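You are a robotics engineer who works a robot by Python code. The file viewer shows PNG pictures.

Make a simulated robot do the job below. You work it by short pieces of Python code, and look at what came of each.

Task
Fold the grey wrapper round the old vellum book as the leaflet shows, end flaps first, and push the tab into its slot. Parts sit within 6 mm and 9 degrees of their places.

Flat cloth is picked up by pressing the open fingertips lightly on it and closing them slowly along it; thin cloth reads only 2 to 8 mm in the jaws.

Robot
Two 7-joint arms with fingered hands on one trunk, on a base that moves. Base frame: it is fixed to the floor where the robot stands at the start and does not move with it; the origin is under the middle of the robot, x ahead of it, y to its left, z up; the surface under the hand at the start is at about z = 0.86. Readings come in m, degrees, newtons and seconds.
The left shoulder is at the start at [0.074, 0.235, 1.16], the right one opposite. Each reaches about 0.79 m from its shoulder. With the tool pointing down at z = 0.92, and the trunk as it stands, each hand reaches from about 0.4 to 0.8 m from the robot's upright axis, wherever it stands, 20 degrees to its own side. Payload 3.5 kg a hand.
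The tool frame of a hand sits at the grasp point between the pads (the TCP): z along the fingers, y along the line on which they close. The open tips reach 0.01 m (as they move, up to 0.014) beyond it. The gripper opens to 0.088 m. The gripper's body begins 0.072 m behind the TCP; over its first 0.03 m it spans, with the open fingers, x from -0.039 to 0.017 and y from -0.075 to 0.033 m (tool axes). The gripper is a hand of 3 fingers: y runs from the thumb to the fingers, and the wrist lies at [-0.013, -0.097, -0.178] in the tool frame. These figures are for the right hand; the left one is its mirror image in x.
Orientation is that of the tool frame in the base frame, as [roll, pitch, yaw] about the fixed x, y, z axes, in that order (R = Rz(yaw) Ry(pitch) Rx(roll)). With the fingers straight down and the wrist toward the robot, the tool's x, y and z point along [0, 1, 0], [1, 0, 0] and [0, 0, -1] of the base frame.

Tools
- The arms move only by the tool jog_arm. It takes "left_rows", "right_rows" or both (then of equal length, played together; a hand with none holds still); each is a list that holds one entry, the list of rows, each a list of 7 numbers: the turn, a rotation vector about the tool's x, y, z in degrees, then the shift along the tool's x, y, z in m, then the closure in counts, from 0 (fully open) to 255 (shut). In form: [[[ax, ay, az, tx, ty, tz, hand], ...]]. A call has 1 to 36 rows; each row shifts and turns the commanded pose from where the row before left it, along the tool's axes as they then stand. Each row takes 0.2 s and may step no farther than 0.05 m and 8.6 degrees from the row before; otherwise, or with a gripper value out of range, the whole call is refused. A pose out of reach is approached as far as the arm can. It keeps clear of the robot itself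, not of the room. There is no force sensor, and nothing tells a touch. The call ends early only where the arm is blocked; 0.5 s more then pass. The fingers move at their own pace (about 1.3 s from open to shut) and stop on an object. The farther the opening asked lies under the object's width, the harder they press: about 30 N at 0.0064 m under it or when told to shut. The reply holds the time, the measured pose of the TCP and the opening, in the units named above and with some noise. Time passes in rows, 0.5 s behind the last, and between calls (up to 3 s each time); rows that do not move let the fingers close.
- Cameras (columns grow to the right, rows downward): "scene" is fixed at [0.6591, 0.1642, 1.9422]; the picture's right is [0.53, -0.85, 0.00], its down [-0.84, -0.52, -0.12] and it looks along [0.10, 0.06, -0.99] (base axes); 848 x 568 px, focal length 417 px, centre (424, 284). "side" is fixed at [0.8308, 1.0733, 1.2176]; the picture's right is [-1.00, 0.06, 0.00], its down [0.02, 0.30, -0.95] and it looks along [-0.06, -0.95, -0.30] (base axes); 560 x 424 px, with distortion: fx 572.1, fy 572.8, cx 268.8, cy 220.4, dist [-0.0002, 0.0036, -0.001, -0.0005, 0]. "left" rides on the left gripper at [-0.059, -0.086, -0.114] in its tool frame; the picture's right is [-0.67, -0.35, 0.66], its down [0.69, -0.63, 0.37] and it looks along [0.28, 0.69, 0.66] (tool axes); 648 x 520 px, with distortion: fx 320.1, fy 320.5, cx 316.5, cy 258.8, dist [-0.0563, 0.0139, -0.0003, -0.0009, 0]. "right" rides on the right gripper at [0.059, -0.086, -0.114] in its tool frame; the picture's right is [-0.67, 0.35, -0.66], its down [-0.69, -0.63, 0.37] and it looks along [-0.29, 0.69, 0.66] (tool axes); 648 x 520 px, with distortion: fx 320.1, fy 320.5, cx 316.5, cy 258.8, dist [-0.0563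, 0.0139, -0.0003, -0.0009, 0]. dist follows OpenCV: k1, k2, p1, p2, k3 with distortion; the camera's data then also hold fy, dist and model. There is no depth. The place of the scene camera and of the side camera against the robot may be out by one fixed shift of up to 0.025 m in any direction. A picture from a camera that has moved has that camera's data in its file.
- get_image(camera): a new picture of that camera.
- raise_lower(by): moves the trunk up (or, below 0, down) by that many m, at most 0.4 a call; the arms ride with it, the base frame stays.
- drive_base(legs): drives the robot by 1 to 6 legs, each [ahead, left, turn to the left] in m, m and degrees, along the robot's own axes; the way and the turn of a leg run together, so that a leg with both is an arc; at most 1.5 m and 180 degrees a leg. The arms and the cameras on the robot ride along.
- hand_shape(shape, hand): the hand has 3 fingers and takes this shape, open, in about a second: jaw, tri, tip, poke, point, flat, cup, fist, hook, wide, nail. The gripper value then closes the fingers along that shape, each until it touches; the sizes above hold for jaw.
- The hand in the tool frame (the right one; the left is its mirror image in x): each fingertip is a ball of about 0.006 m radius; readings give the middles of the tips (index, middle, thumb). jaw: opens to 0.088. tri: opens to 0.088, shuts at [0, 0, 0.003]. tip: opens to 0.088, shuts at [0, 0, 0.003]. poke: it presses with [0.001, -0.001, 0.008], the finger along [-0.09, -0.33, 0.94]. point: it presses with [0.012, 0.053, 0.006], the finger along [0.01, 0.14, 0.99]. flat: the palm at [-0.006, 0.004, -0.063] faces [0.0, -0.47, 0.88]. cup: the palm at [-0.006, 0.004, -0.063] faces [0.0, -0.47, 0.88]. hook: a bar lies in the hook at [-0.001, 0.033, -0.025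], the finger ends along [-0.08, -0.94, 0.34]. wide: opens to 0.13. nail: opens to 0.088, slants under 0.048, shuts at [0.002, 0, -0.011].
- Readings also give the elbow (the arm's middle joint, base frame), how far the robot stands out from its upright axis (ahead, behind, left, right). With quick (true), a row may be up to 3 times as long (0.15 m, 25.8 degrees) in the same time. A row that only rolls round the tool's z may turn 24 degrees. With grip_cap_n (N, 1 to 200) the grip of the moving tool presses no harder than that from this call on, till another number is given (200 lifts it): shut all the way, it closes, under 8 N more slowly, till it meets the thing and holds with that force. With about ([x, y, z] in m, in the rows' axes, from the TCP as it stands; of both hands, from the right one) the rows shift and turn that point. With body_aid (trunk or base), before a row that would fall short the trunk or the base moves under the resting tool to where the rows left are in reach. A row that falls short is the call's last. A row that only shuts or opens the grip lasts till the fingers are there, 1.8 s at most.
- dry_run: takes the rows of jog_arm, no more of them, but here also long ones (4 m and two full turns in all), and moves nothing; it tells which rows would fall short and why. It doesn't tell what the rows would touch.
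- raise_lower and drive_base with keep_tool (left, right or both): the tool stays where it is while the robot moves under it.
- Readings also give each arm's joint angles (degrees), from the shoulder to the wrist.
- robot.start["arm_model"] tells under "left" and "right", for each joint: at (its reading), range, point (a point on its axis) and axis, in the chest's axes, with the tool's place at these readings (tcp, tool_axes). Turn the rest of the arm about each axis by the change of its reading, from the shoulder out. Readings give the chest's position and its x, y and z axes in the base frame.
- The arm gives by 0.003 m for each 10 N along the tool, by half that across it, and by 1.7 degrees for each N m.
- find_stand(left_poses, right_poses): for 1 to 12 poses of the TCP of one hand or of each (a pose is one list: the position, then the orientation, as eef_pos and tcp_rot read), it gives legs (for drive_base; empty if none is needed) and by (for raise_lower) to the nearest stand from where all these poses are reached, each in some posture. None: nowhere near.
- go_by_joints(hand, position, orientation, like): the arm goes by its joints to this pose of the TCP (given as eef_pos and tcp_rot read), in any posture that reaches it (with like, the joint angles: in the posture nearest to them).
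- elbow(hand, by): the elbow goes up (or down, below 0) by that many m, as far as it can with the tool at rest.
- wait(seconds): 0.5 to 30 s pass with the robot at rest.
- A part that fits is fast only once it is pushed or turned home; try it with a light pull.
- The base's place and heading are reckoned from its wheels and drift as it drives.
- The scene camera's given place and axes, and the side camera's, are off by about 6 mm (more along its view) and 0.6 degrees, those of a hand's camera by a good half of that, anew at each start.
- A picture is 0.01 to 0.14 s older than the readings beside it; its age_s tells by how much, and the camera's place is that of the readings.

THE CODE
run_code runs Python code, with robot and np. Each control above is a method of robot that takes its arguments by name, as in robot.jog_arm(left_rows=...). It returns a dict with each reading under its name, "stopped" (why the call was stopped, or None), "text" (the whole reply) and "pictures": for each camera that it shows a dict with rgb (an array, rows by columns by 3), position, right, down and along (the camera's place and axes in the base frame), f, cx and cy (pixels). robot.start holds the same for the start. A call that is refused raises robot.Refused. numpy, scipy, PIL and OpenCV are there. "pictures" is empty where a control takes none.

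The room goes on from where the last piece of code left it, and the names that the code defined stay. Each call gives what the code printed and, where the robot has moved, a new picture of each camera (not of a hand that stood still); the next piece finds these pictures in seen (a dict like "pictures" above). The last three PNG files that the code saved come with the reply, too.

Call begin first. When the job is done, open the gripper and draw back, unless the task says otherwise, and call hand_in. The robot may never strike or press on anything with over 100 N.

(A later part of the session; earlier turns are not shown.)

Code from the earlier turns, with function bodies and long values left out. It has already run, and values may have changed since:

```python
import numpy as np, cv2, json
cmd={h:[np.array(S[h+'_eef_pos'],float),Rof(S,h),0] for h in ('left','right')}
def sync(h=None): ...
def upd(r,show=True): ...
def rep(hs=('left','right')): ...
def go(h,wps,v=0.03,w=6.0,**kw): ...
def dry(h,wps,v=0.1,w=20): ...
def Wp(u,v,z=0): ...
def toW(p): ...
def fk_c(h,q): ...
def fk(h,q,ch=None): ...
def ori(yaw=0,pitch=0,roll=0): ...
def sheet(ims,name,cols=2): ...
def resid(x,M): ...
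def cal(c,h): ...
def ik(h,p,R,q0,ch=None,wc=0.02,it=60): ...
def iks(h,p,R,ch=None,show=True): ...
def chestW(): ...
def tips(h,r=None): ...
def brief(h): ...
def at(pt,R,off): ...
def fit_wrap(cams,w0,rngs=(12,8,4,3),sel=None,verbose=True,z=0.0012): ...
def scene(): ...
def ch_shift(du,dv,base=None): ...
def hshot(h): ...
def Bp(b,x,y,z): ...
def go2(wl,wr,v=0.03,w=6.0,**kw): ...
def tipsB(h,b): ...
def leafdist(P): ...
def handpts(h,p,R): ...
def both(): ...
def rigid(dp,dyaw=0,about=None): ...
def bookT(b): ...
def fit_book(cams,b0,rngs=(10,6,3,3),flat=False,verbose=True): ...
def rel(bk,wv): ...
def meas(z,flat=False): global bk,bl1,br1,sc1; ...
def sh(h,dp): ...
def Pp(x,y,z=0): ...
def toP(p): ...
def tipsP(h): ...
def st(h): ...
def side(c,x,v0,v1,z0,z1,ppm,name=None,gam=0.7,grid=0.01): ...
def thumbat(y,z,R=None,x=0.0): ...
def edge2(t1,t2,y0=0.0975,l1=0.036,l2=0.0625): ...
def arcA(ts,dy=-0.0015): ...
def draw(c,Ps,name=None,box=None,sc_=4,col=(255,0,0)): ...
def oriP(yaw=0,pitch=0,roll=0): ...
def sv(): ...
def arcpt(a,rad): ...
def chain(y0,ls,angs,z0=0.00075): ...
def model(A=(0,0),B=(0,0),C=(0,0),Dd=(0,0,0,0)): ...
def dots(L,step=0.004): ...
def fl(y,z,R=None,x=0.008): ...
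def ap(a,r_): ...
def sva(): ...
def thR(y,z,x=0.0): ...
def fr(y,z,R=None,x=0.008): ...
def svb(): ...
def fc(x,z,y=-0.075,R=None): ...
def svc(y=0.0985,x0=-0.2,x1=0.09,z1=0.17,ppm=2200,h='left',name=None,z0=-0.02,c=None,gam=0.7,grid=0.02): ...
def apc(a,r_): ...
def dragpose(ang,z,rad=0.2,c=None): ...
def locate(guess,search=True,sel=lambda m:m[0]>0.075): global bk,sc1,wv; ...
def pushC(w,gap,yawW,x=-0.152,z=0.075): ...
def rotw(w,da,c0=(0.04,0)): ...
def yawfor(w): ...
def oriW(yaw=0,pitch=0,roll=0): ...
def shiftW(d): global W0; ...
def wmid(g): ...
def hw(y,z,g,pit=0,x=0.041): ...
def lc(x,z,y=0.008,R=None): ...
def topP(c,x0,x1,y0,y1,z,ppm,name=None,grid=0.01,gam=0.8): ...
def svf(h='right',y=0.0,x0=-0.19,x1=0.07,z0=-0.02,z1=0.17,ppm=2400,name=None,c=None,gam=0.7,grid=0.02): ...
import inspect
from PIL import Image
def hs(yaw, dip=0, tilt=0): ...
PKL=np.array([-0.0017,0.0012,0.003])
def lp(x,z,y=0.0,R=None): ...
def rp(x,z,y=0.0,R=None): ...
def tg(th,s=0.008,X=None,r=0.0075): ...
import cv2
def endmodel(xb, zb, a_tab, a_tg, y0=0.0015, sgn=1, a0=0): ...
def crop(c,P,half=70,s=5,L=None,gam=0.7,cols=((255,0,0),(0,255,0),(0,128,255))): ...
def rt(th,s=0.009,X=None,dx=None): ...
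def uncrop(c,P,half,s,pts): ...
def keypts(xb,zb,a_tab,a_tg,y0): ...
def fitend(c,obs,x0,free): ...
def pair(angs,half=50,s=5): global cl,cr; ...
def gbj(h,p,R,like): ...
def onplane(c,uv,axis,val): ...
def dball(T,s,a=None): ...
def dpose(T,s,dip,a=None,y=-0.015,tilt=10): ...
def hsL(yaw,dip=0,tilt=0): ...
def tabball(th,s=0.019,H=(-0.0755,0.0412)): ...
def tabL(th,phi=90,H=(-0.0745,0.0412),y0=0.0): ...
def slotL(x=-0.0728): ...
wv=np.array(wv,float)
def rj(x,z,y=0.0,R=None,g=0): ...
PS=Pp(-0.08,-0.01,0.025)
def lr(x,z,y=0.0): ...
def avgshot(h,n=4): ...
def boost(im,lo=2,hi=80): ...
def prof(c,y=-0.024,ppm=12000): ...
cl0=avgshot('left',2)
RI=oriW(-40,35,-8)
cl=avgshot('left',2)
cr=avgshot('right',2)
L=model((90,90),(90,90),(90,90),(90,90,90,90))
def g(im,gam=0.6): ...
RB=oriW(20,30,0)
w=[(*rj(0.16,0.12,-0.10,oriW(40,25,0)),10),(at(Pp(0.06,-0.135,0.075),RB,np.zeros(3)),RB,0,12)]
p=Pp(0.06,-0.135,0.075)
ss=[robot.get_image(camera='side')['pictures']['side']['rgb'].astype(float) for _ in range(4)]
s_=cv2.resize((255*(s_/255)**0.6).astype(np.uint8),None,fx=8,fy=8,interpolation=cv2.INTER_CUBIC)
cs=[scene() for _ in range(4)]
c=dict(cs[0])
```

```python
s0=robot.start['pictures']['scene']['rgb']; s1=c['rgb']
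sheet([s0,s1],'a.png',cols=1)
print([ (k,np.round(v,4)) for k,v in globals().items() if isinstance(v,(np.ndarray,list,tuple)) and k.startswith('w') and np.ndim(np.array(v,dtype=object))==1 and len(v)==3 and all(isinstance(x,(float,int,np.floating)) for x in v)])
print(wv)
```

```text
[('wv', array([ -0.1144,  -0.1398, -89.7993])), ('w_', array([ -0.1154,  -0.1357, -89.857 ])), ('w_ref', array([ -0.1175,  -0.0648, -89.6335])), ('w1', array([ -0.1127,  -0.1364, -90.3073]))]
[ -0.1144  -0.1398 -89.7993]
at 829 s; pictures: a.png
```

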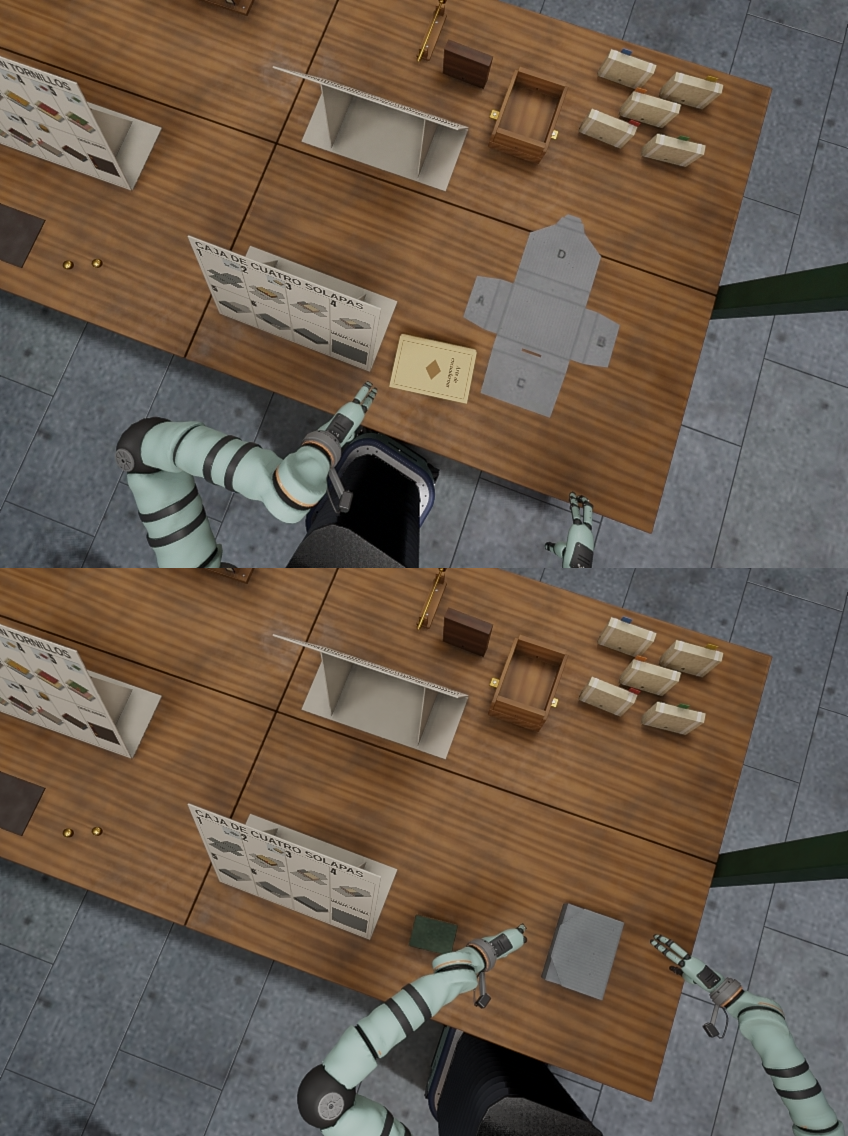

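```python
Rpark=ori(-25,15,0)
w=[(Wp(-0.30,0.17,0.24),Rpark,0,16)]
print(dry('left',w)); go('left',w); rep(('left',))
def boxW(b,x,y,z):
    t=np.radians(b[2]); return Wp(b[0]+x*np.cos(t)-y*np.sin(t), b[1]+x*np.sin(t)+y*np.cos(t), z)
JM=np.array([0,0,0.002])
def pushpose(b,side,gap=0.0,z=0.016,roll=18):
    R=ori(b[2]+90,0,roll*side)
    x=(0.0755+gap) if side>0 else (-0.0825-gap)
    return (at(boxW(b,x+(0.003 if side>0 else 0.003),0,z),R,JM),R,0)
def arc(b,deg,cy):
    t=np.radians(b[2]); cu,cv=b[0]-cy*np.sin(t), b[1]+cy*np.cos(t)
    t2=t+np.radians(deg); return np.array([cu+cy*np.sin(t2), cv-cy*np.cos(t2), b[2]+deg])
b0=np.array(wv); b1=b0+[0,0.10,0]; b2=arc(b1,45,-0.096); b3=arc(b2,45,0.096); b4=np.array([0,b3[1],b3[2]])
for n,b_,s_ in (('b0',b0,1),('b1',b1,1),('b2',b2,1),('b2',b2,-1),('b3',b3,-1),('b4',b4,-1)):
    p,R,_=pushpose(b_,s_); print(n,s_,np.round(b_,3)); iks('right',p,R)
rep(('right',))
```

```text
every row is in reach
left fingertips at the last pose, as now bent (base frame): [[0.529, 0.028, 1.097], [0.517, 0.041, 1.137], [0.516, 0.028, 1.132]]
left p [0.5285 0.0327 1.1009] rot [164.8, 0.1, 78.0] open 0.0002 err mm [ 0.6 -0.4  0.9] deg 0.57 q [111.3, 133.9, -92.7, 136.7, 120.5, -48.3, 13.4] elb [0.1072, 0.1078, 1.2223]
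t 832.5 base [0.2432, -0.3912, 12.3] chest [0.2527, -0.3867, 1.1445] [0.9662, 0.2125, -0.1459]
b0 1 [ -0.114  -0.14  -89.799]
   right [ 63.  38. -56.  98.  60. -79.  98.] margin 46 elbow [-0.3542 -0.5347  0.1652] wrist [-0.2108 -0.2864  0.183 ]
   right [  95.   45.  -99.   99. -148.   51.  -88.] margin 16 elbow [-0.3181 -0.5205  0.3103] wrist [-0.2108 -0.2863  0.1831]
b1 1 [ -0.114  -0.04  -89.799]
   right [ 69.  22. -58.  86.  56. -83. 103.] margin 45 elbow [-0.3319 -0.4458  0.1597] wrist [-0.2108 -0.1864  0.183 ]
   right [ 105.   27. -107.   87. -141.   49.  -78.] margin 23 elbow [-0.3002 -0.416   0.3306] wrist [-0.2108 -0.1863  0.1831]
   right [  52.    2.  -29.   85.  160.   96. -157.] margin 4 elbow [-0.3942 -0.3787  0.074 ] wrist [-0.2108 -0.1863  0.1831]
b2 1 [ -0.143   0.028 -44.799]
   right [ 82.   2. -50.  37.  92. -61.  16.] margin 25 elbow [-0.3267 -0.3283  0.2033] wrist [-0.1074 -0.1438  0.183 ]
b2 -1 [ -0.143   0.028 -44.799]
   right [ 97. -15. -80.  47.  67. -73.  64.] margin 8 elbow [-0.3695 -0.2276  0.243 ] wrist [-0.2983  0.0458  0.1909]
   right [ 115.  -17. -109.   47. -116.   54. -141.] margin 6 elbow [-0.3828 -0.2039  0.305 ] wrist [-0.2983  0.0459  0.1909]
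b3 -1 [-0.075  0.     0.201]
   right [ 81.   8. -65.  65.  82. -59. -10.] margin 31 elbow [-0.3214 -0.3564  0.197 ] wrist [-0.1975 -0.0973  0.1909]
   right [  84.    9.  -70.   66. -124.   55.  141.] margin 31 elbow [-0.3162 -0.358   0.2123] wrist [-0.1974 -0.0972  0.1909]
   right [ 121.    3. -130.   65.    1.   13.  101.] margin 17 elbow [-0.336  -0.2808  0.3631] wrist [-0.1974 -0.0973  0.1909]
b4 -1 [0.    0.    0.201]
   right [ 92.  -3. -71.  27. -95.  52. 109.] margin 20 elbow [-0.3338 -0.2865  0.2371] wrist [-0.1226 -0.0972  0.1909]
   right [ 87.  -5. -51.  27.  93. -58. -42.] margin 18 elbow [-0.3392 -0.2836  0.2217] wrist [-0.1227 -0.0973  0.1909]
right p [ 0.8618 -0.3672  0.9545] rot [155.1, 0.1, 163.2] open 0.0827 err mm [-0.1  1.3  2.4] deg 0.19 q [72.4, 57.5, -64.7, 83.5, 130.0, -34.3, -35.8] elb [0.6277, -0.7336, 1.1064]
t 832.5 base [0.2432, -0.3912, 12.3] chest [0.2527, -0.3867, 1.1445] [0.9662, 0.2125, -0.1459]
at 833 s; pictures: scene, left, side
```

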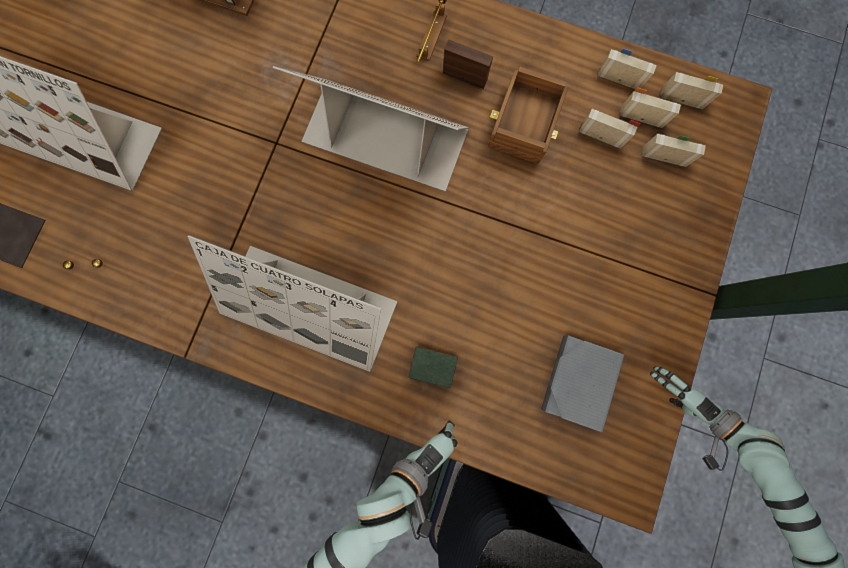

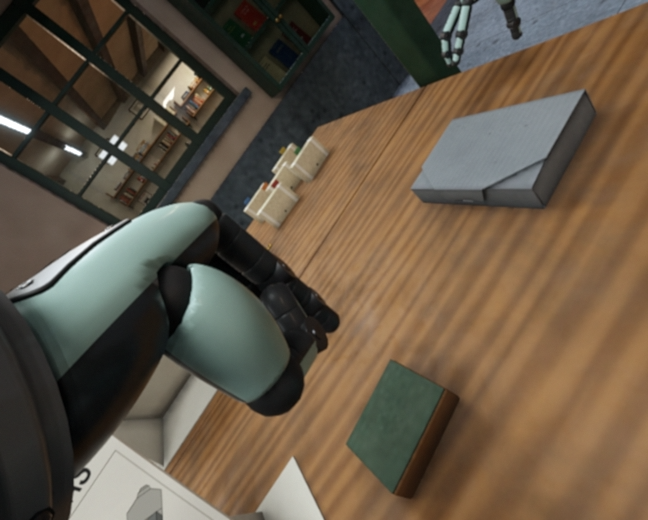

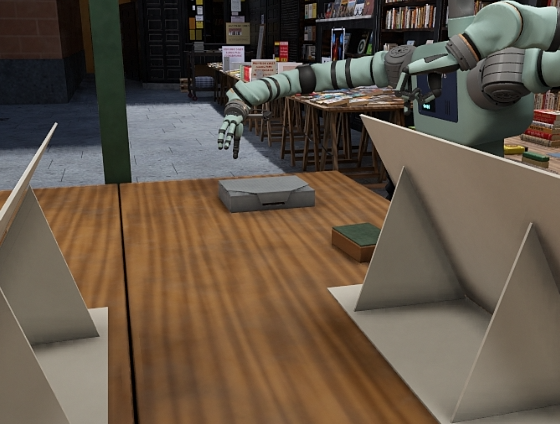

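```python
def pushpose(b,side,gap=0.0,z=0.016,roll=16):
    R=ori(b[2]+90+(-2.7 if side>0 else 5.0),0,roll*side)
    x=(0.081+gap) if side>0 else (-0.083-gap)
    return (at(boxW(b,x,0,z),R,JM),R,0)
b1=b0+[0,0.085,0]
w=[(*pushpose(b0,1,0.045,0.09),14),(*pushpose(b0,1,0.02,0.03),7),(*pushpose(b0,1,0.012),3)]
print(dry('right',w)); go('right',w); rep(('right',)); print(tipsP('right'))
```

```text
every row is in reach
right fingertips at the last pose, as now bent (base frame): [[0.843, -0.306, 0.879], [0.846, -0.318, 0.873], [0.746, -0.328, 0.878]]
right p [ 0.795  -0.3182  0.879 ] rot [179.7, -15.9, 100.3] open 0.0827 err mm [-1.6  2.4  1.1] deg 0.39 q [88.3, 47.3, -89.4, 101.5, 61.6, -63.0, 117.7] elb [0.6574, -0.6618, 1.1429]
t 838.3 base [0.2432, -0.3912, 12.3] chest [0.2529, -0.3858, 1.1428] [0.9659, 0.2124, -0.1483]
[[ 88.   48.5  17.5]
 [100.4  48.8  13.3]
 [ 88.8 -51.5  17.7]]
at 838 s; pictures: scene, right, side
```

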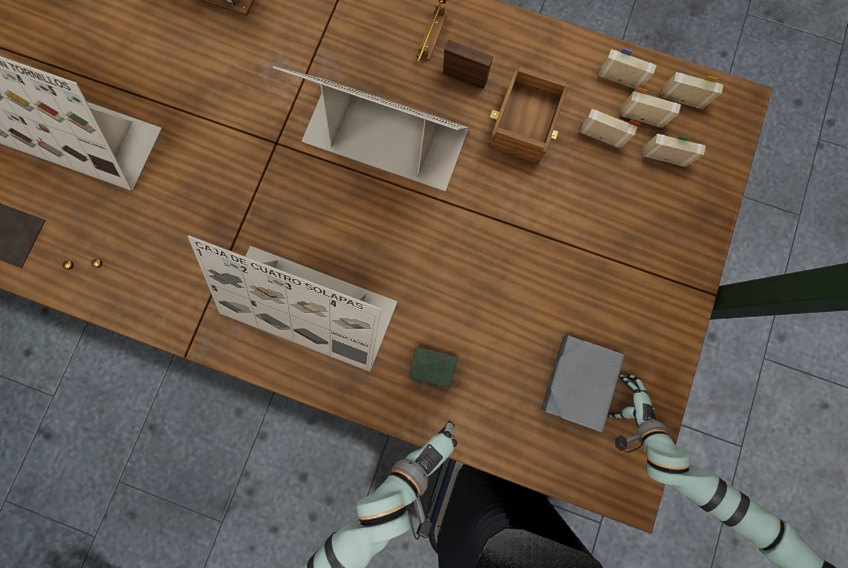

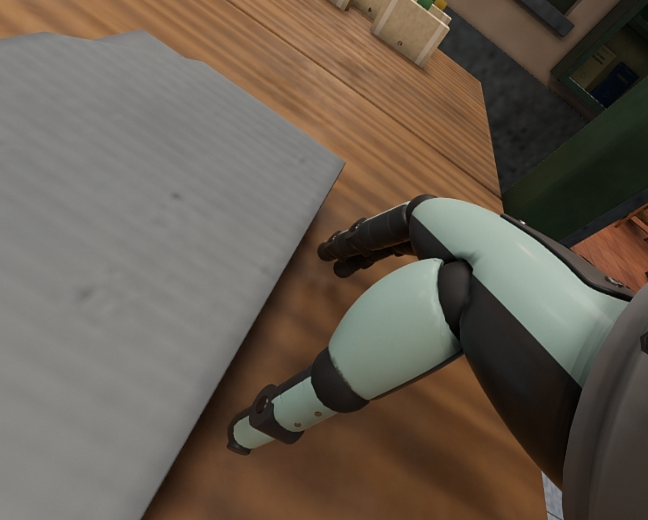

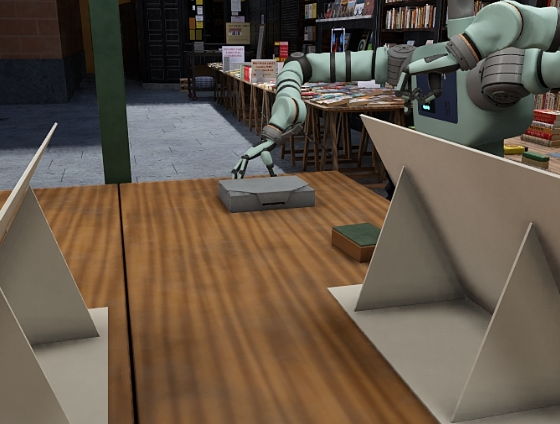

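```python
w=[(*pushpose(b0,1,0.0),5),(*pushpose(b1,1),20)]
print(dry('right',w)); go('right',w); rep(('right',))
w=[(*pushpose(arc(b1,d_,-0.096),1),3) for d_ in range(5,51,5)]
t_=dry('right',w); print(t_)
if t_.startswith('every row'):
    go('right',w)
rep(('right',))
b2=arc(b1,50,-0.096); wv=b2.copy(); print(b2)
c=scene(); topP(c,-0.12,0.12,-0.13,0.13,0.040,3000,'b.png',grid=0.02,gam=0.7);
```

```text
every row is in reach
right fingertips at the last pose, as now bent (base frame): [[0.821, -0.211, 0.878], [0.825, -0.223, 0.872], [0.725, -0.233, 0.877]]
right p [ 0.7744 -0.2246  0.8785] rot [179.8, -15.7, 100.1] open 0.0827 err mm [-1.2  1.3  0.6] deg 0.36 q [91.2, 30.6, -88.6, 89.8, 64.5, -68.6, 122.3] elb [0.6601, -0.5763, 1.1322]
t 843.6 base [0.2432, -0.3912, 12.3] chest [0.2524, -0.3849, 1.1439] [0.9662, 0.2124, -0.1461]
every row is in reach
right fingertips at the last pose, as now bent (base frame): [[0.799, -0.072, 0.877], [0.811, -0.078, 0.872], [0.754, -0.161, 0.877]]
right p [ 0.7787 -0.1175  0.8773] rot [-179.7, -15.8, 149.7] open 0.0801 err mm [-1.8  2.  -0.6] deg 0.4 q [88.1, 7.8, -71.3, 41.0, 108.5, -52.7, 14.7] elb [0.6257, -0.4697, 1.0883]
t 850.0 base [0.2432, -0.3912, 12.3] chest [0.2528, -0.3847, 1.144] [0.9662, 0.2123, -0.1464]
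[ -0.149    0.0186 -39.7993]
at 850 s; pictures: scene, right, side, b.png
```

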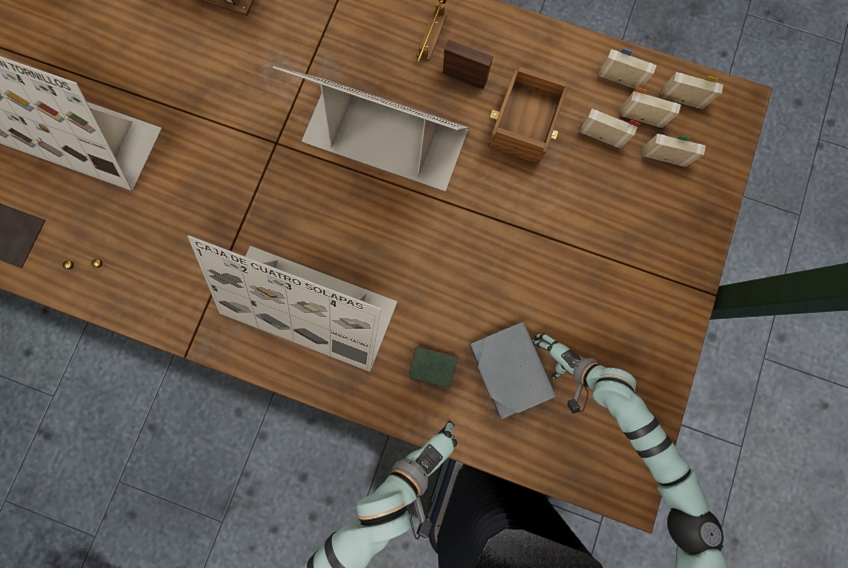

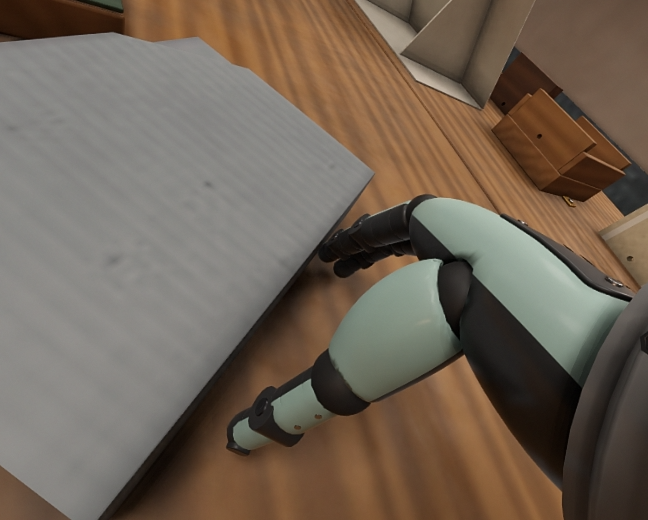

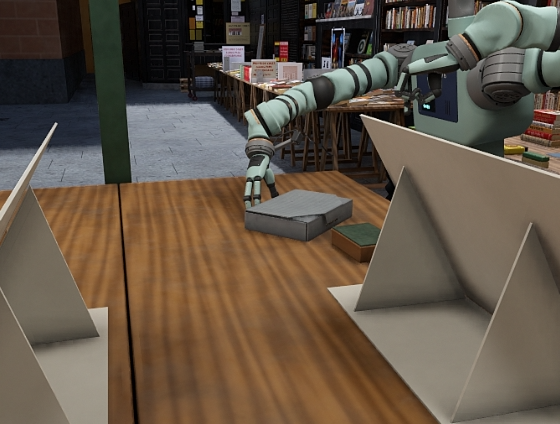

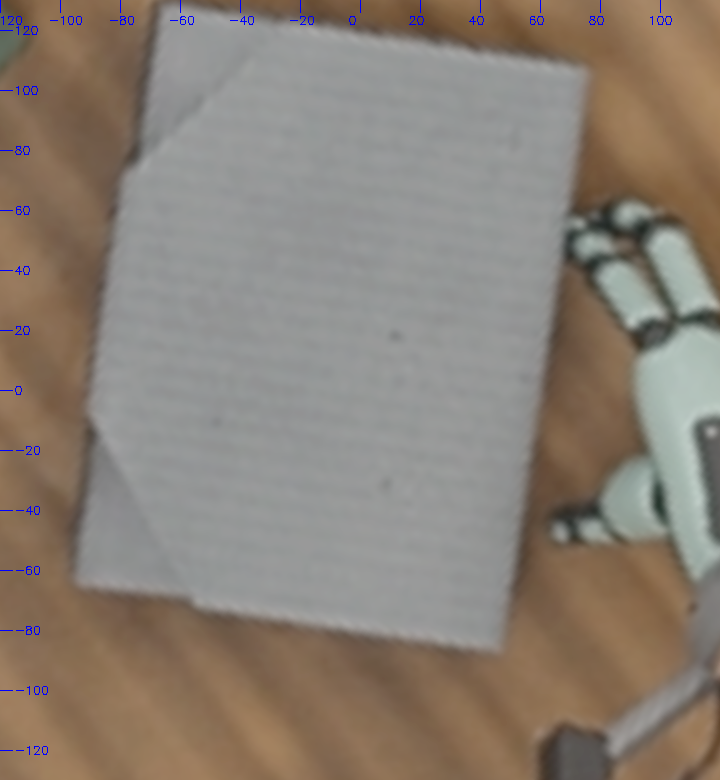

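```python
w=[(*pushpose(b2,1,0.012,0.02),3),(*pushpose(b2,1,0.02,0.11),7)]
print(dry('right',w)); go('right',w)
t=np.radians(b2[2]); b2=np.array([b2[0]-0.006*np.cos(t)-0.022*np.sin(t), b2[1]-0.006*np.sin(t)+0.022*np.cos(t), b2[2]-8.5]); wv=b2.copy(); print(b2)
def pushL(b,gap=0.0,z=0.016,roll=16):
    R=ori(b[2]-90-5.0,0,roll)
    return (at(boxW(b,-0.083-gap,0,z),R,JM),R,0)
b3=arc(b2,-b2[2],0.135); b4=np.array([0,b3[1],0]); print(b3)
for n,b_ in (('b2',b2),('mid',arc(b2,24,0.135)),('b3',b3),('b4',b4)):
    print(n); p,R,_=pushL(b_); iks('left',p,R); p,R,_=pushpose(b_,-1); iks('right',p,R)
c=scene(); topP(c,-0.15,0.12,-0.13,0.13,0.040,3000,'b.png',grid=0.02,gam=0.7);
```

```text
every row is in reach
right fingertips at the last pose, as now bent (base frame): [[0.812, -0.088, 0.969], [0.829, -0.087, 0.966], [0.772, -0.169, 0.971]]
[ -0.1395   0.0393 -48.2993]
[-0.0387 -0.0059  0.    ]
b2
   left [ 71.  68. -73.  79. -81. 100.  18.] margin 64 elbow [-0.4009  0.2823  0.2664] wrist [-0.1394  0.1891  0.1923]
   left [  55.   60.  -43.   78.  153. -119.  -83.] margin 11 elbow [-0.4128  0.2769  0.2012] wrist [-0.1394  0.1891  0.1923]
   right [ 98. -19. -80.  39.  69. -67.  56.] margin 4 elbow [-0.3825 -0.21    0.2443] wrist [-0.2883  0.0564  0.1923]
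   right [ 113.  -20. -107.   38. -112.   53. -149.] margin 3 elbow [-0.3906 -0.1944  0.2879] wrist [-0.2883  0.0564  0.1924]
mid
   left [ 63.  65. -59.  87. -83.  81.  57.] margin 57 elbow [-0.4042  0.2797  0.2345] wrist [-0.1551  0.1429  0.1923]
   left [  48.   52.  -30.   86.  132. -103.  -62.] margin 32 elbow [-0.4162  0.2574  0.1569] wrist [-0.1551  0.143   0.1923]
   right [ 88.   1. -73.  62.  70. -60.  26.] margin 24 elbow [-0.327  -0.3103  0.2199] wrist [-0.2372 -0.0389  0.1923]
   right [ 114.   -0. -113.   62. -100.   28. -162.] margin 10 elbow [-0.335  -0.2705  0.3312] wrist [-0.2372 -0.0388  0.1924]
b3
   left [ 63.  57. -55.  87. -95.  65.  93.] margin 57 elbow [-0.3868  0.2559  0.2131] wrist [-0.1505  0.0938  0.1923]
   left [ 85.  63. -91.  88. -63.  44.  88.] margin 56 elbow [-0.3676  0.2491  0.2985] wrist [-0.1505  0.0938  0.1923]
   left [ 52.  47. -33.  87. 111. -83. -44.] margin 53 elbow [-0.3978  0.2344  0.1521] wrist [-0.1505  0.0939  0.1923]
   right [  88.    7.  -72.   51. -102.   53.  120.] margin 30 elbow [-0.3158 -0.3375  0.23  ] wrist [-0.1504 -0.1056  0.1923]
   right [ 106.    7. -111.   51.  -42.   32.  109.] margin 30 elbow [-0.3155 -0.3118  0.3052] wrist [-0.1504 -0.1056  0.1923]
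   right [ 81.   4. -56.  50.  92. -63. -30.] margin 27 elbow [-0.3266 -0.3325  0.1975] wrist [-0.1505 -0.1056  0.1923]
b4
   left [ 68.  52. -58.  75. -92.  68.  85.] margin 69 elbow [-0.3639  0.2293  0.2174] wrist [-0.1117  0.0938  0.1923]
   left [ 56.  41. -30.  74. 111. -89. -48.] margin 53 elbow [-0.3749  0.2011  0.15  ] wrist [-0.1117  0.0939  0.1923]
   left [ 90.  57. -97.  75. -51.  48.  77.] margin 50 elbow [-0.3457  0.2187  0.3029] wrist [-0.1117  0.0938  0.1923]
   right [ 92.  -4. -68.  22. -91.  58.  96.] margin 19 elbow [-0.3361 -0.279   0.2384] wrist [-0.1117 -0.1056  0.1923]
   right [ 88.  -7. -44.  22.  96. -64. -51.] margin 16 elbow [-0.3407 -0.2757  0.2265] wrist [-0.1118 -0.1056  0.1923]
at 855 s; pictures: scene, right, side, b.png
```

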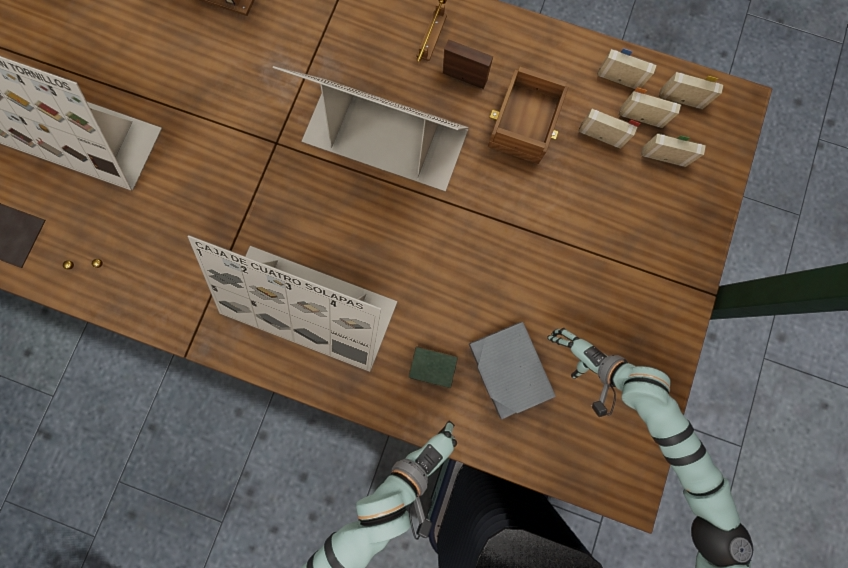

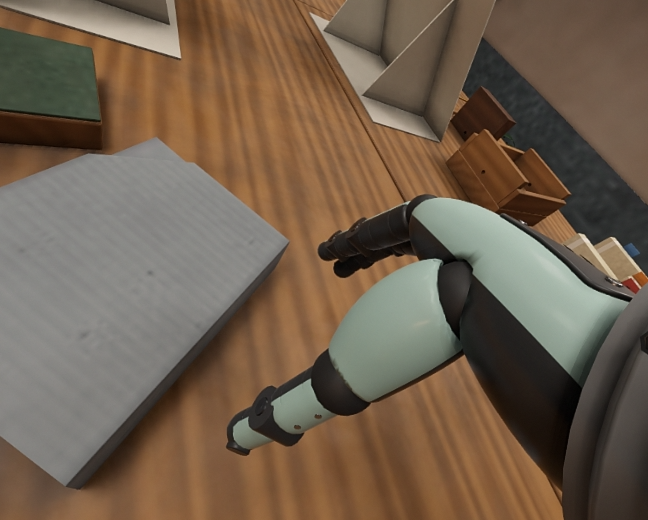

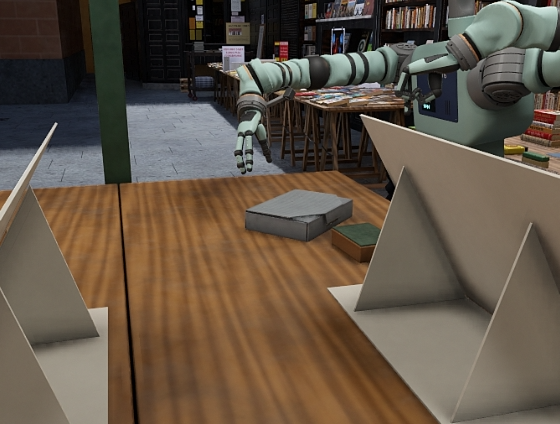

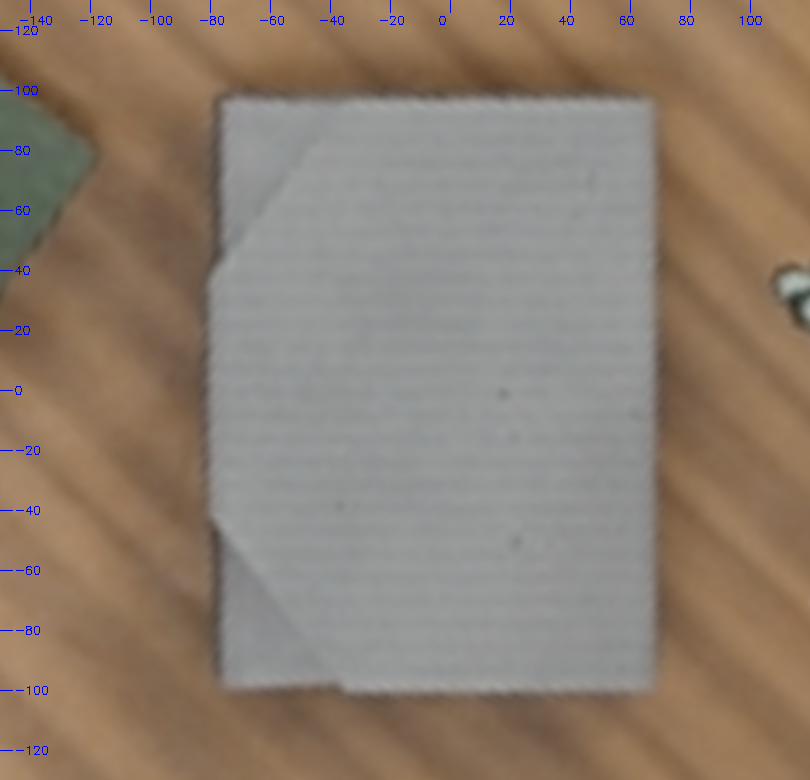

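```python
w=[(Wp(-0.17,-0.33,0.20),ori(25,12,5),0,16)]
print(dry('right',w)); go('right',w); rep(('right',))
def pushF(b,y,gap=0.0,z=0.014):
    R=ori(b[2]*0.8-5,38,0)
    return (at(boxW(b,-0.079-gap,y,z),R,PKL),R,0)
for b_ in (b2,arc(b2,48,0.094)):
    p,R,_=pushF(b_,-0.047); print(np.round(b_,3),'wrist',np.round(toW(p+R.apply([0.013,-0.097,-0.178])),3),'cam',np.round(toW(p+R.apply([-0.059,-0.086,-0.114])),3)); iks('left',p,R)
w=[(*pushF(b2,-0.047,0.03,0.10),14)]
print(dry('left',w)); go('left',w); rep(('left',))
```

```text
every row is in reach
right fingertips at the last pose, as now bent (base frame): [[0.797, -0.392, 1.07], [0.806, -0.402, 1.067], [0.722, -0.453, 1.05]]
right p [ 0.7595 -0.4235  1.0598] rot [167.8, -5.0, 127.5] open 0.0827 err mm [-3.4  3.5 -0.2] deg 0.2 q [95.8, 80.3, -75.7, 124.8, 82.0, -56.0, 72.7] elb [0.5799, -0.7978, 1.234]
t 858.2 base [0.2432, -0.3912, 12.3] chest [0.2519, -0.3871, 1.1441] [0.9661, 0.2126, -0.1461]
[ -0.14    0.039 -48.299] wrist [-0.354  0.208  0.096] cam [-0.369  0.123  0.053]
   left [  9.  77. -29. 117.   2.   8.  57.] margin 27 elbow [-0.5818  0.3487  0.1989] wrist [-0.3536  0.2076  0.0961]
   left [ 16.  83. -40. 117.  46.  12.  13.] margin 27 elbow [-0.5647  0.3525  0.2266] wrist [-0.3536  0.2076  0.0961]
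   left [  13.   81.  -36.  117. -140.  -10. -151.] margin 21 elbow [-0.5706  0.3517  0.2175] wrist [-0.3537  0.2076  0.0961]
[-0.07   0.008 -0.299] wrist [-0.336 -0.007  0.096] cam [-0.294 -0.083  0.053]
   left [ 12.  11. -17. 120.  -0. -56.  41.] margin 24 elbow [-0.5742  0.1071 -0.0159] wrist [-0.3355 -0.0071  0.0961]
   left [ 28.  42. -43. 121.  -2. -71.  88.] margin 23 elbow [-0.4925  0.2313  0.0636] wrist [-0.3355 -0.0071  0.0961]
   left [  56.   57.  -77.  122.  135.   85. -105.] margin 22 elbow [-0.4089  0.2587  0.1766] wrist [-0.3355 -0.0072  0.0961]
left hand would fall short: row 11, 12, 13, 14 (row 11: joint 3 at its end (1 is at the shoulder); short by 0.011 m and 2.0 degrees; another posture of the arm reaches the last pose; with body_aid the robot looks for a place from which the rows are in reach)
left fingertips at the last pose, as now bent (base frame): [[0.597, -0.036, 0.959], [0.578, -0.013, 0.99], [0.574, -0.026, 0.986]]
left p [ 0.5778 -0.0137  0.9984] rot [148.5, 0.6, 64.5] open 0.0002 err mm [-17.7  17.5  36.8] deg 8.62 q [134.1, 125.0, -147.5, 133.2, 144.4, -8.1, -60.6] elb [0.1551, 0.1315, 1.1928]
t 860.6 base [0.2432, -0.3912, 12.3] chest [0.2517, -0.3881, 1.1461] [0.9664, 0.2125, -0.1448]
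at 861 s; pictures: scene, right, left, side
```

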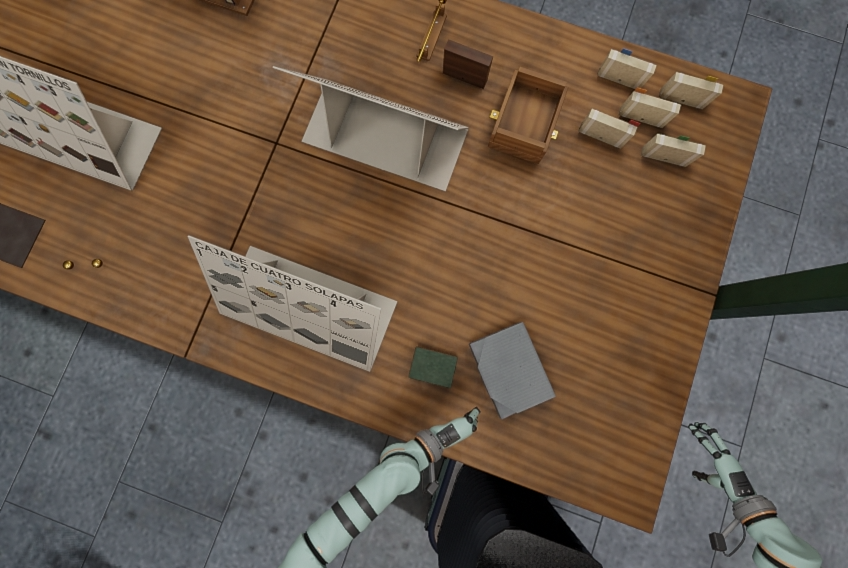

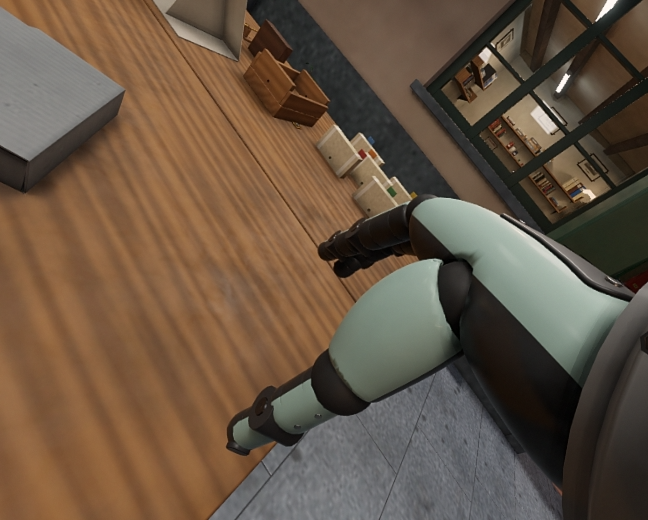

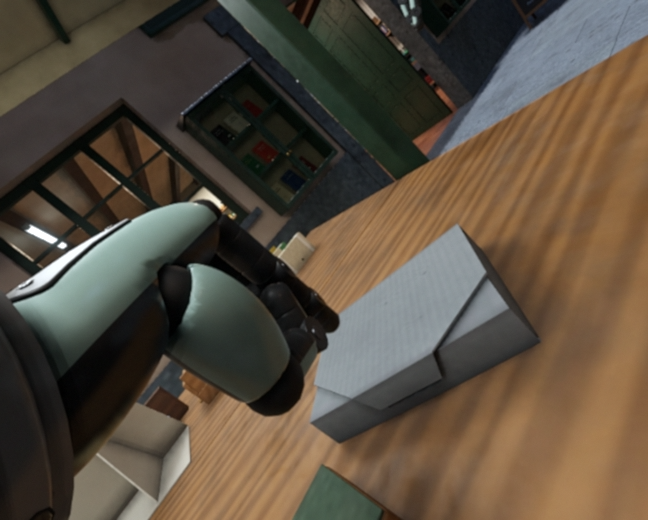

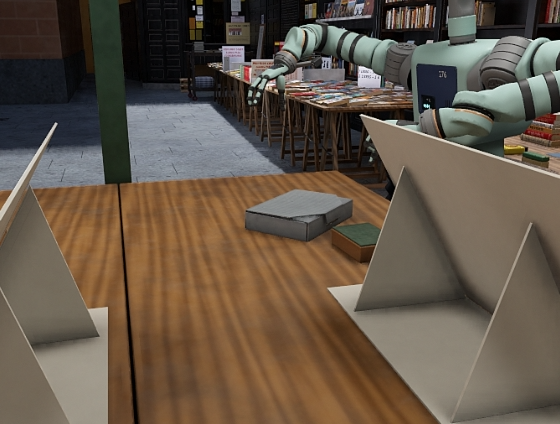

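```python
sync('left'); cmd['left'][2]=0
r=robot.elbow(hand='left',by=-0.08); upd(r,False); rep(('left',)); sync('left'); cmd['left'][2]=0
def pushF(b,y,gap=0.0,z=0.014):
    R=ori(b[2]*0.45-17,32,-4 if b[2]<-20 else 0)
    return (at(boxW(b,-0.079-gap,y,z),R,PKL),R,0)
def pushF(b,y,gap=0.0,z=0.014):
    R=ori(b[2]*0.45-17,34,0)
    return (at(boxW(b,-0.079-gap,y,z),R,PKL),R,0)
for b_,z_ in ((b2,0.12),(b2,0.014),(arc(b2,48,0.094),0.014)):
    p,R,_=pushF(b_,-0.047,0,z_); print(np.round(b_,3),'wrist',np.round(toW(p+R.apply([0.013,-0.097,-0.178])),3),'cam',np.round(toW(p+R.apply([-0.059,-0.086,-0.114])),3)); iks('left',p,R)
w=[(*pushF(b2,-0.047,0.02,0.10),6),(*pushF(b2,-0.047,0.012),8)]
print(dry('left',w))
```

```text
left p [ 0.5778 -0.0136  0.9985] rot [148.5, 0.6, 64.4] open 0.0002 err mm [0.  0.1 0.1] deg 0.1 q [134.0, 124.9, -147.4, 133.2, 144.2, -8.1, -60.4] elb [0.1592, 0.1334, 1.1973]
t 861.1 base [0.2432, -0.3912, 12.3] chest [0.2517, -0.388, 1.1461] [0.9664, 0.2125, -0.1448]
[ -0.14    0.039 -48.299] wrist [-0.36   0.193  0.215] cam [-0.37   0.109  0.168]
   left [  7.  93. -14. 130.  48.  -7.  38.] margin 14 elbow [-0.5832  0.3589  0.2871] wrist [-0.3604  0.1924  0.215 ]
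   left [   7.   93.  -15.  130. -139.    7. -142.] margin 14 elbow [-0.5825  0.3587  0.2896] wrist [-0.3604  0.1924  0.2151]
   left [ 51. 105. -67. 132. 113.  12. -32.] margin 12 elbow [-0.559   0.3478  0.3527] wrist [-0.3604  0.1924  0.215 ]
[ -0.14    0.039 -48.299] wrist [-0.36   0.193  0.109] cam [-0.37   0.109  0.062]
   left [  8.  77. -28. 121.  36.  -4.  30.] margin 23 elbow [-0.5837  0.3481  0.201 ] wrist [-0.3604  0.1924  0.109 ]
   left [ 10.  79. -31. 121.  -3.  -3.  70.] margin 23 elbow [-0.5789  0.3497  0.2094] wrist [-0.3604  0.1924  0.1091]
   left [ 37.  90. -66. 122.  98.  19. -35.] margin 22 elbow [-0.5347  0.3501  0.2743] wrist [-0.3604  0.1924  0.109 ]
   left [   8.   77.  -28.  121. -146.    4. -152.] margin 18 elbow [-0.5836  0.3481  0.2012] wrist [-0.3604  0.1924  0.1091]
[-0.07   0.008 -0.299] wrist [-0.319  0.029  0.109] cam [-0.298 -0.053  0.062]
   left [ 14.  19. -14. 119.  23. -56.  29.] margin 25 elbow [-0.5568  0.1466 -0.0013] wrist [-0.3191  0.0288  0.109 ]
   left [ 30.  49. -41. 120.   9. -56.  77.] margin 24 elbow [-0.4892  0.2599  0.095 ] wrist [-0.3191  0.0288  0.1091]
   left [ 71.  64. -93. 121. 143.  66. -88.] margin 21 elbow [-0.3947  0.2689  0.2475] wrist [-0.3191  0.0288  0.109 ]
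left hand would fall short: row 1, 2, 3, 4, 5, 6, 7, 8, 9, 10, 11, 12, 13, 14 (row 1: joint 3 at its end (1 is at the shoulder); short by 0.005 m and 0.0 degrees; another posture of the arm reaches the last pose; with body_aid the robot looks for a place from which the rows are in reach)
left fingertips at the last pose, as now bent (base frame): [[0.611, -0.046, 0.876], [0.592, -0.026, 0.909], [0.589, -0.039, 0.905]]
at 861 s; pictures: scene, side
```

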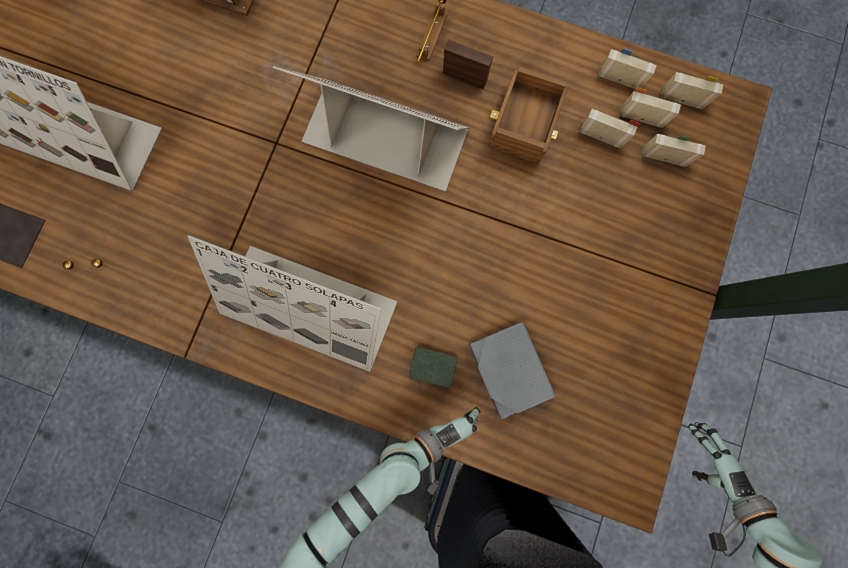

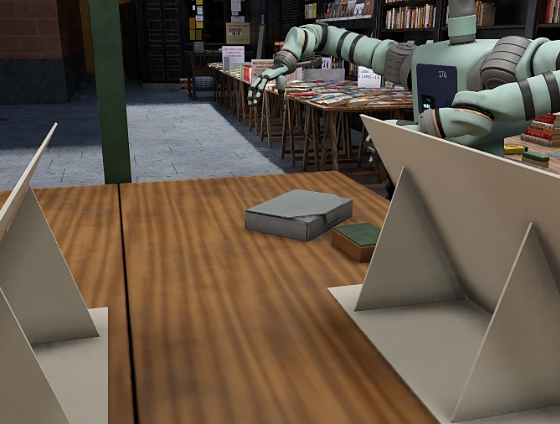

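```python
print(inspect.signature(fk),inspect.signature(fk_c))
q0=np.array([134.0,124.9,-147.4,133.2,144.2,-8.1,-60.4]); q1=np.array([51,105,-67,132,113,12,-32.])
for s_ in np.linspace(0,1,6):
    o=fk('left',q0+(q1-q0)*s_)
    print(round(s_,1),[np.round(toW(x),3) if isinstance(x,np.ndarray) and x.shape==(3,) else (np.round([toW(y) for y in x[3:6:2]],3).tolist() if isinstance(x,(list,np.ndarray)) and len(x)>=7 else type(x).__name__) for x in o])
```

```text
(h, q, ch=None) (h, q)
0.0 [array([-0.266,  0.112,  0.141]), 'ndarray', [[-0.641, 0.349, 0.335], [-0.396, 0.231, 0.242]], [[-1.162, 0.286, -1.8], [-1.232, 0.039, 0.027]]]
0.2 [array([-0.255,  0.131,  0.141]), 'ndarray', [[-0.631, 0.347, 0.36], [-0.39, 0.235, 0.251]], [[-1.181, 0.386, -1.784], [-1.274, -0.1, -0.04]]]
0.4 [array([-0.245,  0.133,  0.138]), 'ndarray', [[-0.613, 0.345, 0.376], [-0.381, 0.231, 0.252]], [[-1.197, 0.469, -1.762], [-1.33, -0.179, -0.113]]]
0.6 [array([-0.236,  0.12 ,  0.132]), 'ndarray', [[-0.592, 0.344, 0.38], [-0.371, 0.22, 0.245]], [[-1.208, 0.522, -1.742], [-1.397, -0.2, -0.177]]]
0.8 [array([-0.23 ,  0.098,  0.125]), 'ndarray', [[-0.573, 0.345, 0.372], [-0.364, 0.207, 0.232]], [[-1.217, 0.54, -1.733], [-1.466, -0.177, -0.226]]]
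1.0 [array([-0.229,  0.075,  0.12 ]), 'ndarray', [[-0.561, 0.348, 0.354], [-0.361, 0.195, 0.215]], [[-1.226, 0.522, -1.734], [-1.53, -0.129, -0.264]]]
at 861 s; pictures: none, as the robot has not moved
```

```python
p,R,_=pushF(b2,-0.047,0.01,0.135)
gbj('left',p,R,[51,105,-67,132,113,12,-32]); cmd['left'][2]=0; rep(('left',))
w=[(*pushF(b2,-0.047,0.018,0.06),6),(*pushF(b2,-0.047,0.012),6)]
t_=dry('left',w); print(t_)
if t_.startswith('every row'): go('left',w)
rep(('left',)); print(tipsP('left'))
w=[(*pushF(b2,-0.047),4)]+[(*pushF(arc(b2,d_,0.094),-0.047),3) for d_ in range(6,49,6)]
print(dry('left',w))
```

```text
left p [ 0.6121 -0.0433  0.9967] rot [146.3, 0.1, 64.0] open 0.0002 err mm [0. 0. 0.] deg 0.0 q [84.9, 110.6, -99.7, 135.4, 103.1, 11.2, -20.5] elb [0.2197, 0.1444, 1.2293]
t 863.6 base [0.2432, -0.3912, 12.3] chest [0.2542, -0.3866, 1.1395] [0.9654, 0.2123, -0.1517]
every row is in reach
left fingertips at the last pose, as now bent (base frame): [[0.61, -0.045, 0.873], [0.592, -0.024, 0.906], [0.588, -0.037, 0.902]]
left p [ 0.6097 -0.0423  0.8762] rot [145.8, -0.2, 63.4] open 0.0002 err mm [-0.2 -0.4  0.4] deg 0.45 q [69.1, 94.6, -105.1, 124.9, 89.0, 32.7, -30.3] elb [0.2853, 0.1586, 1.1772]
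t 866.4 base [0.2432, -0.3912, 12.3] chest [0.2546, -0.3864, 1.1394] [0.9653, 0.2123, -0.1522]
[[ -92.2  -47.2   14.2]
 [-118.4  -42.3   47. ]
 [-114.7  -54.7   43. ]]
every row is in reach
left fingertips at the last pose, as now bent (base frame): [[0.719, -0.139, 0.874], [0.694, -0.127, 0.907], [0.696, -0.14, 0.903]]
at 866 s; pictures: scene, left, side
```

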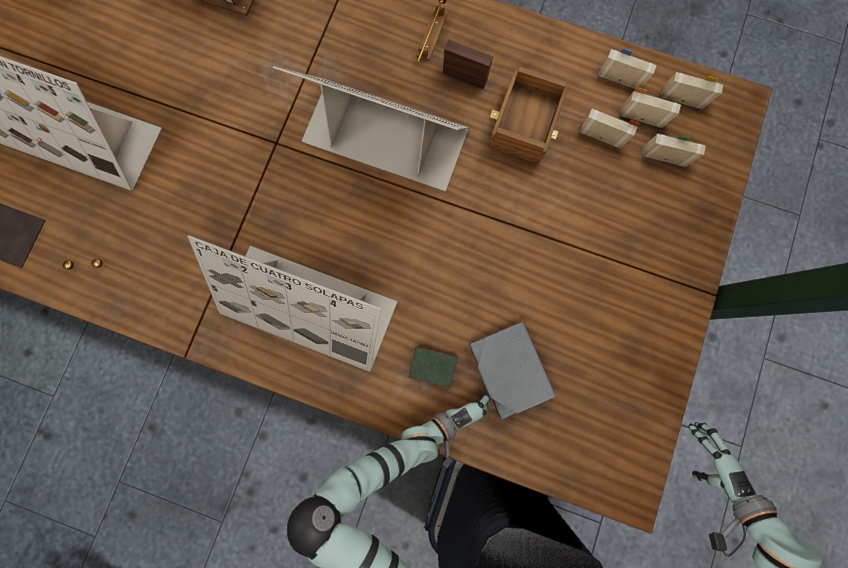

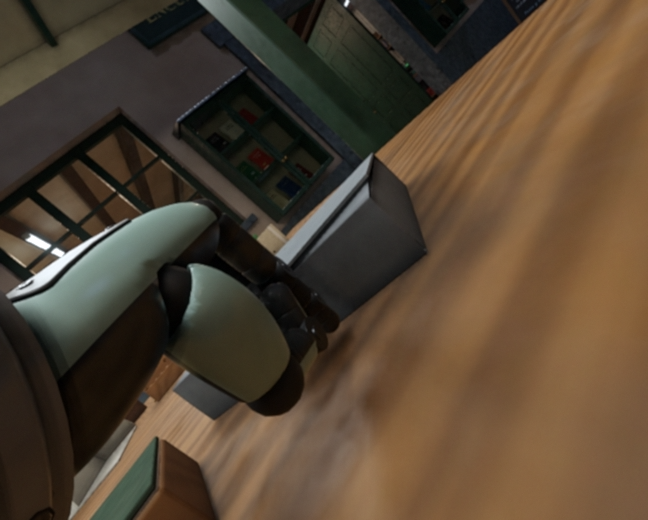

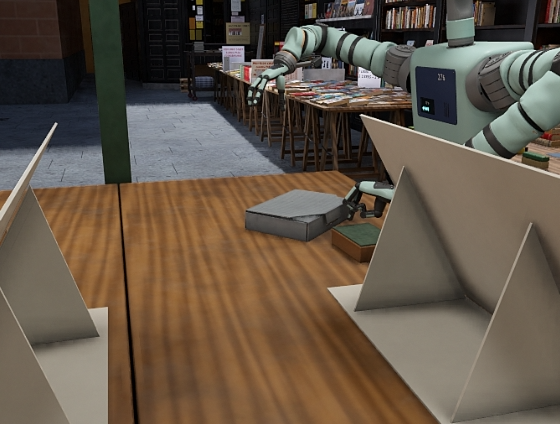

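```python
go('left',w[:6]); rep(('left',))
wv=arc(b2,30,0.094); print(wv, tipsP('left')[0])
c=scene(); topP(c,-0.15,0.12,-0.14,0.14,0.040,3000,'b.png',grid=0.02,gam=0.7);
```

```text
left p [ 0.6717 -0.114   0.8751] rot [146.0, 0.1, 76.8] open 0.0002 err mm [-1.  -0.4 -0.7] deg 0.46 q [77.4, 74.7, -107.3, 127.7, 131.3, 57.3, -73.7] elb [0.3799, 0.1349, 1.1507]
t 870.4 base [0.2432, -0.3912, 12.3] chest [0.2522, -0.3882, 1.144] [0.9661, 0.2126, -0.1463]
[ -0.0989   0.0126 -18.2993] [-81.1 -47.   13.1]
at 870 s; pictures: scene, left, side, b.png
```

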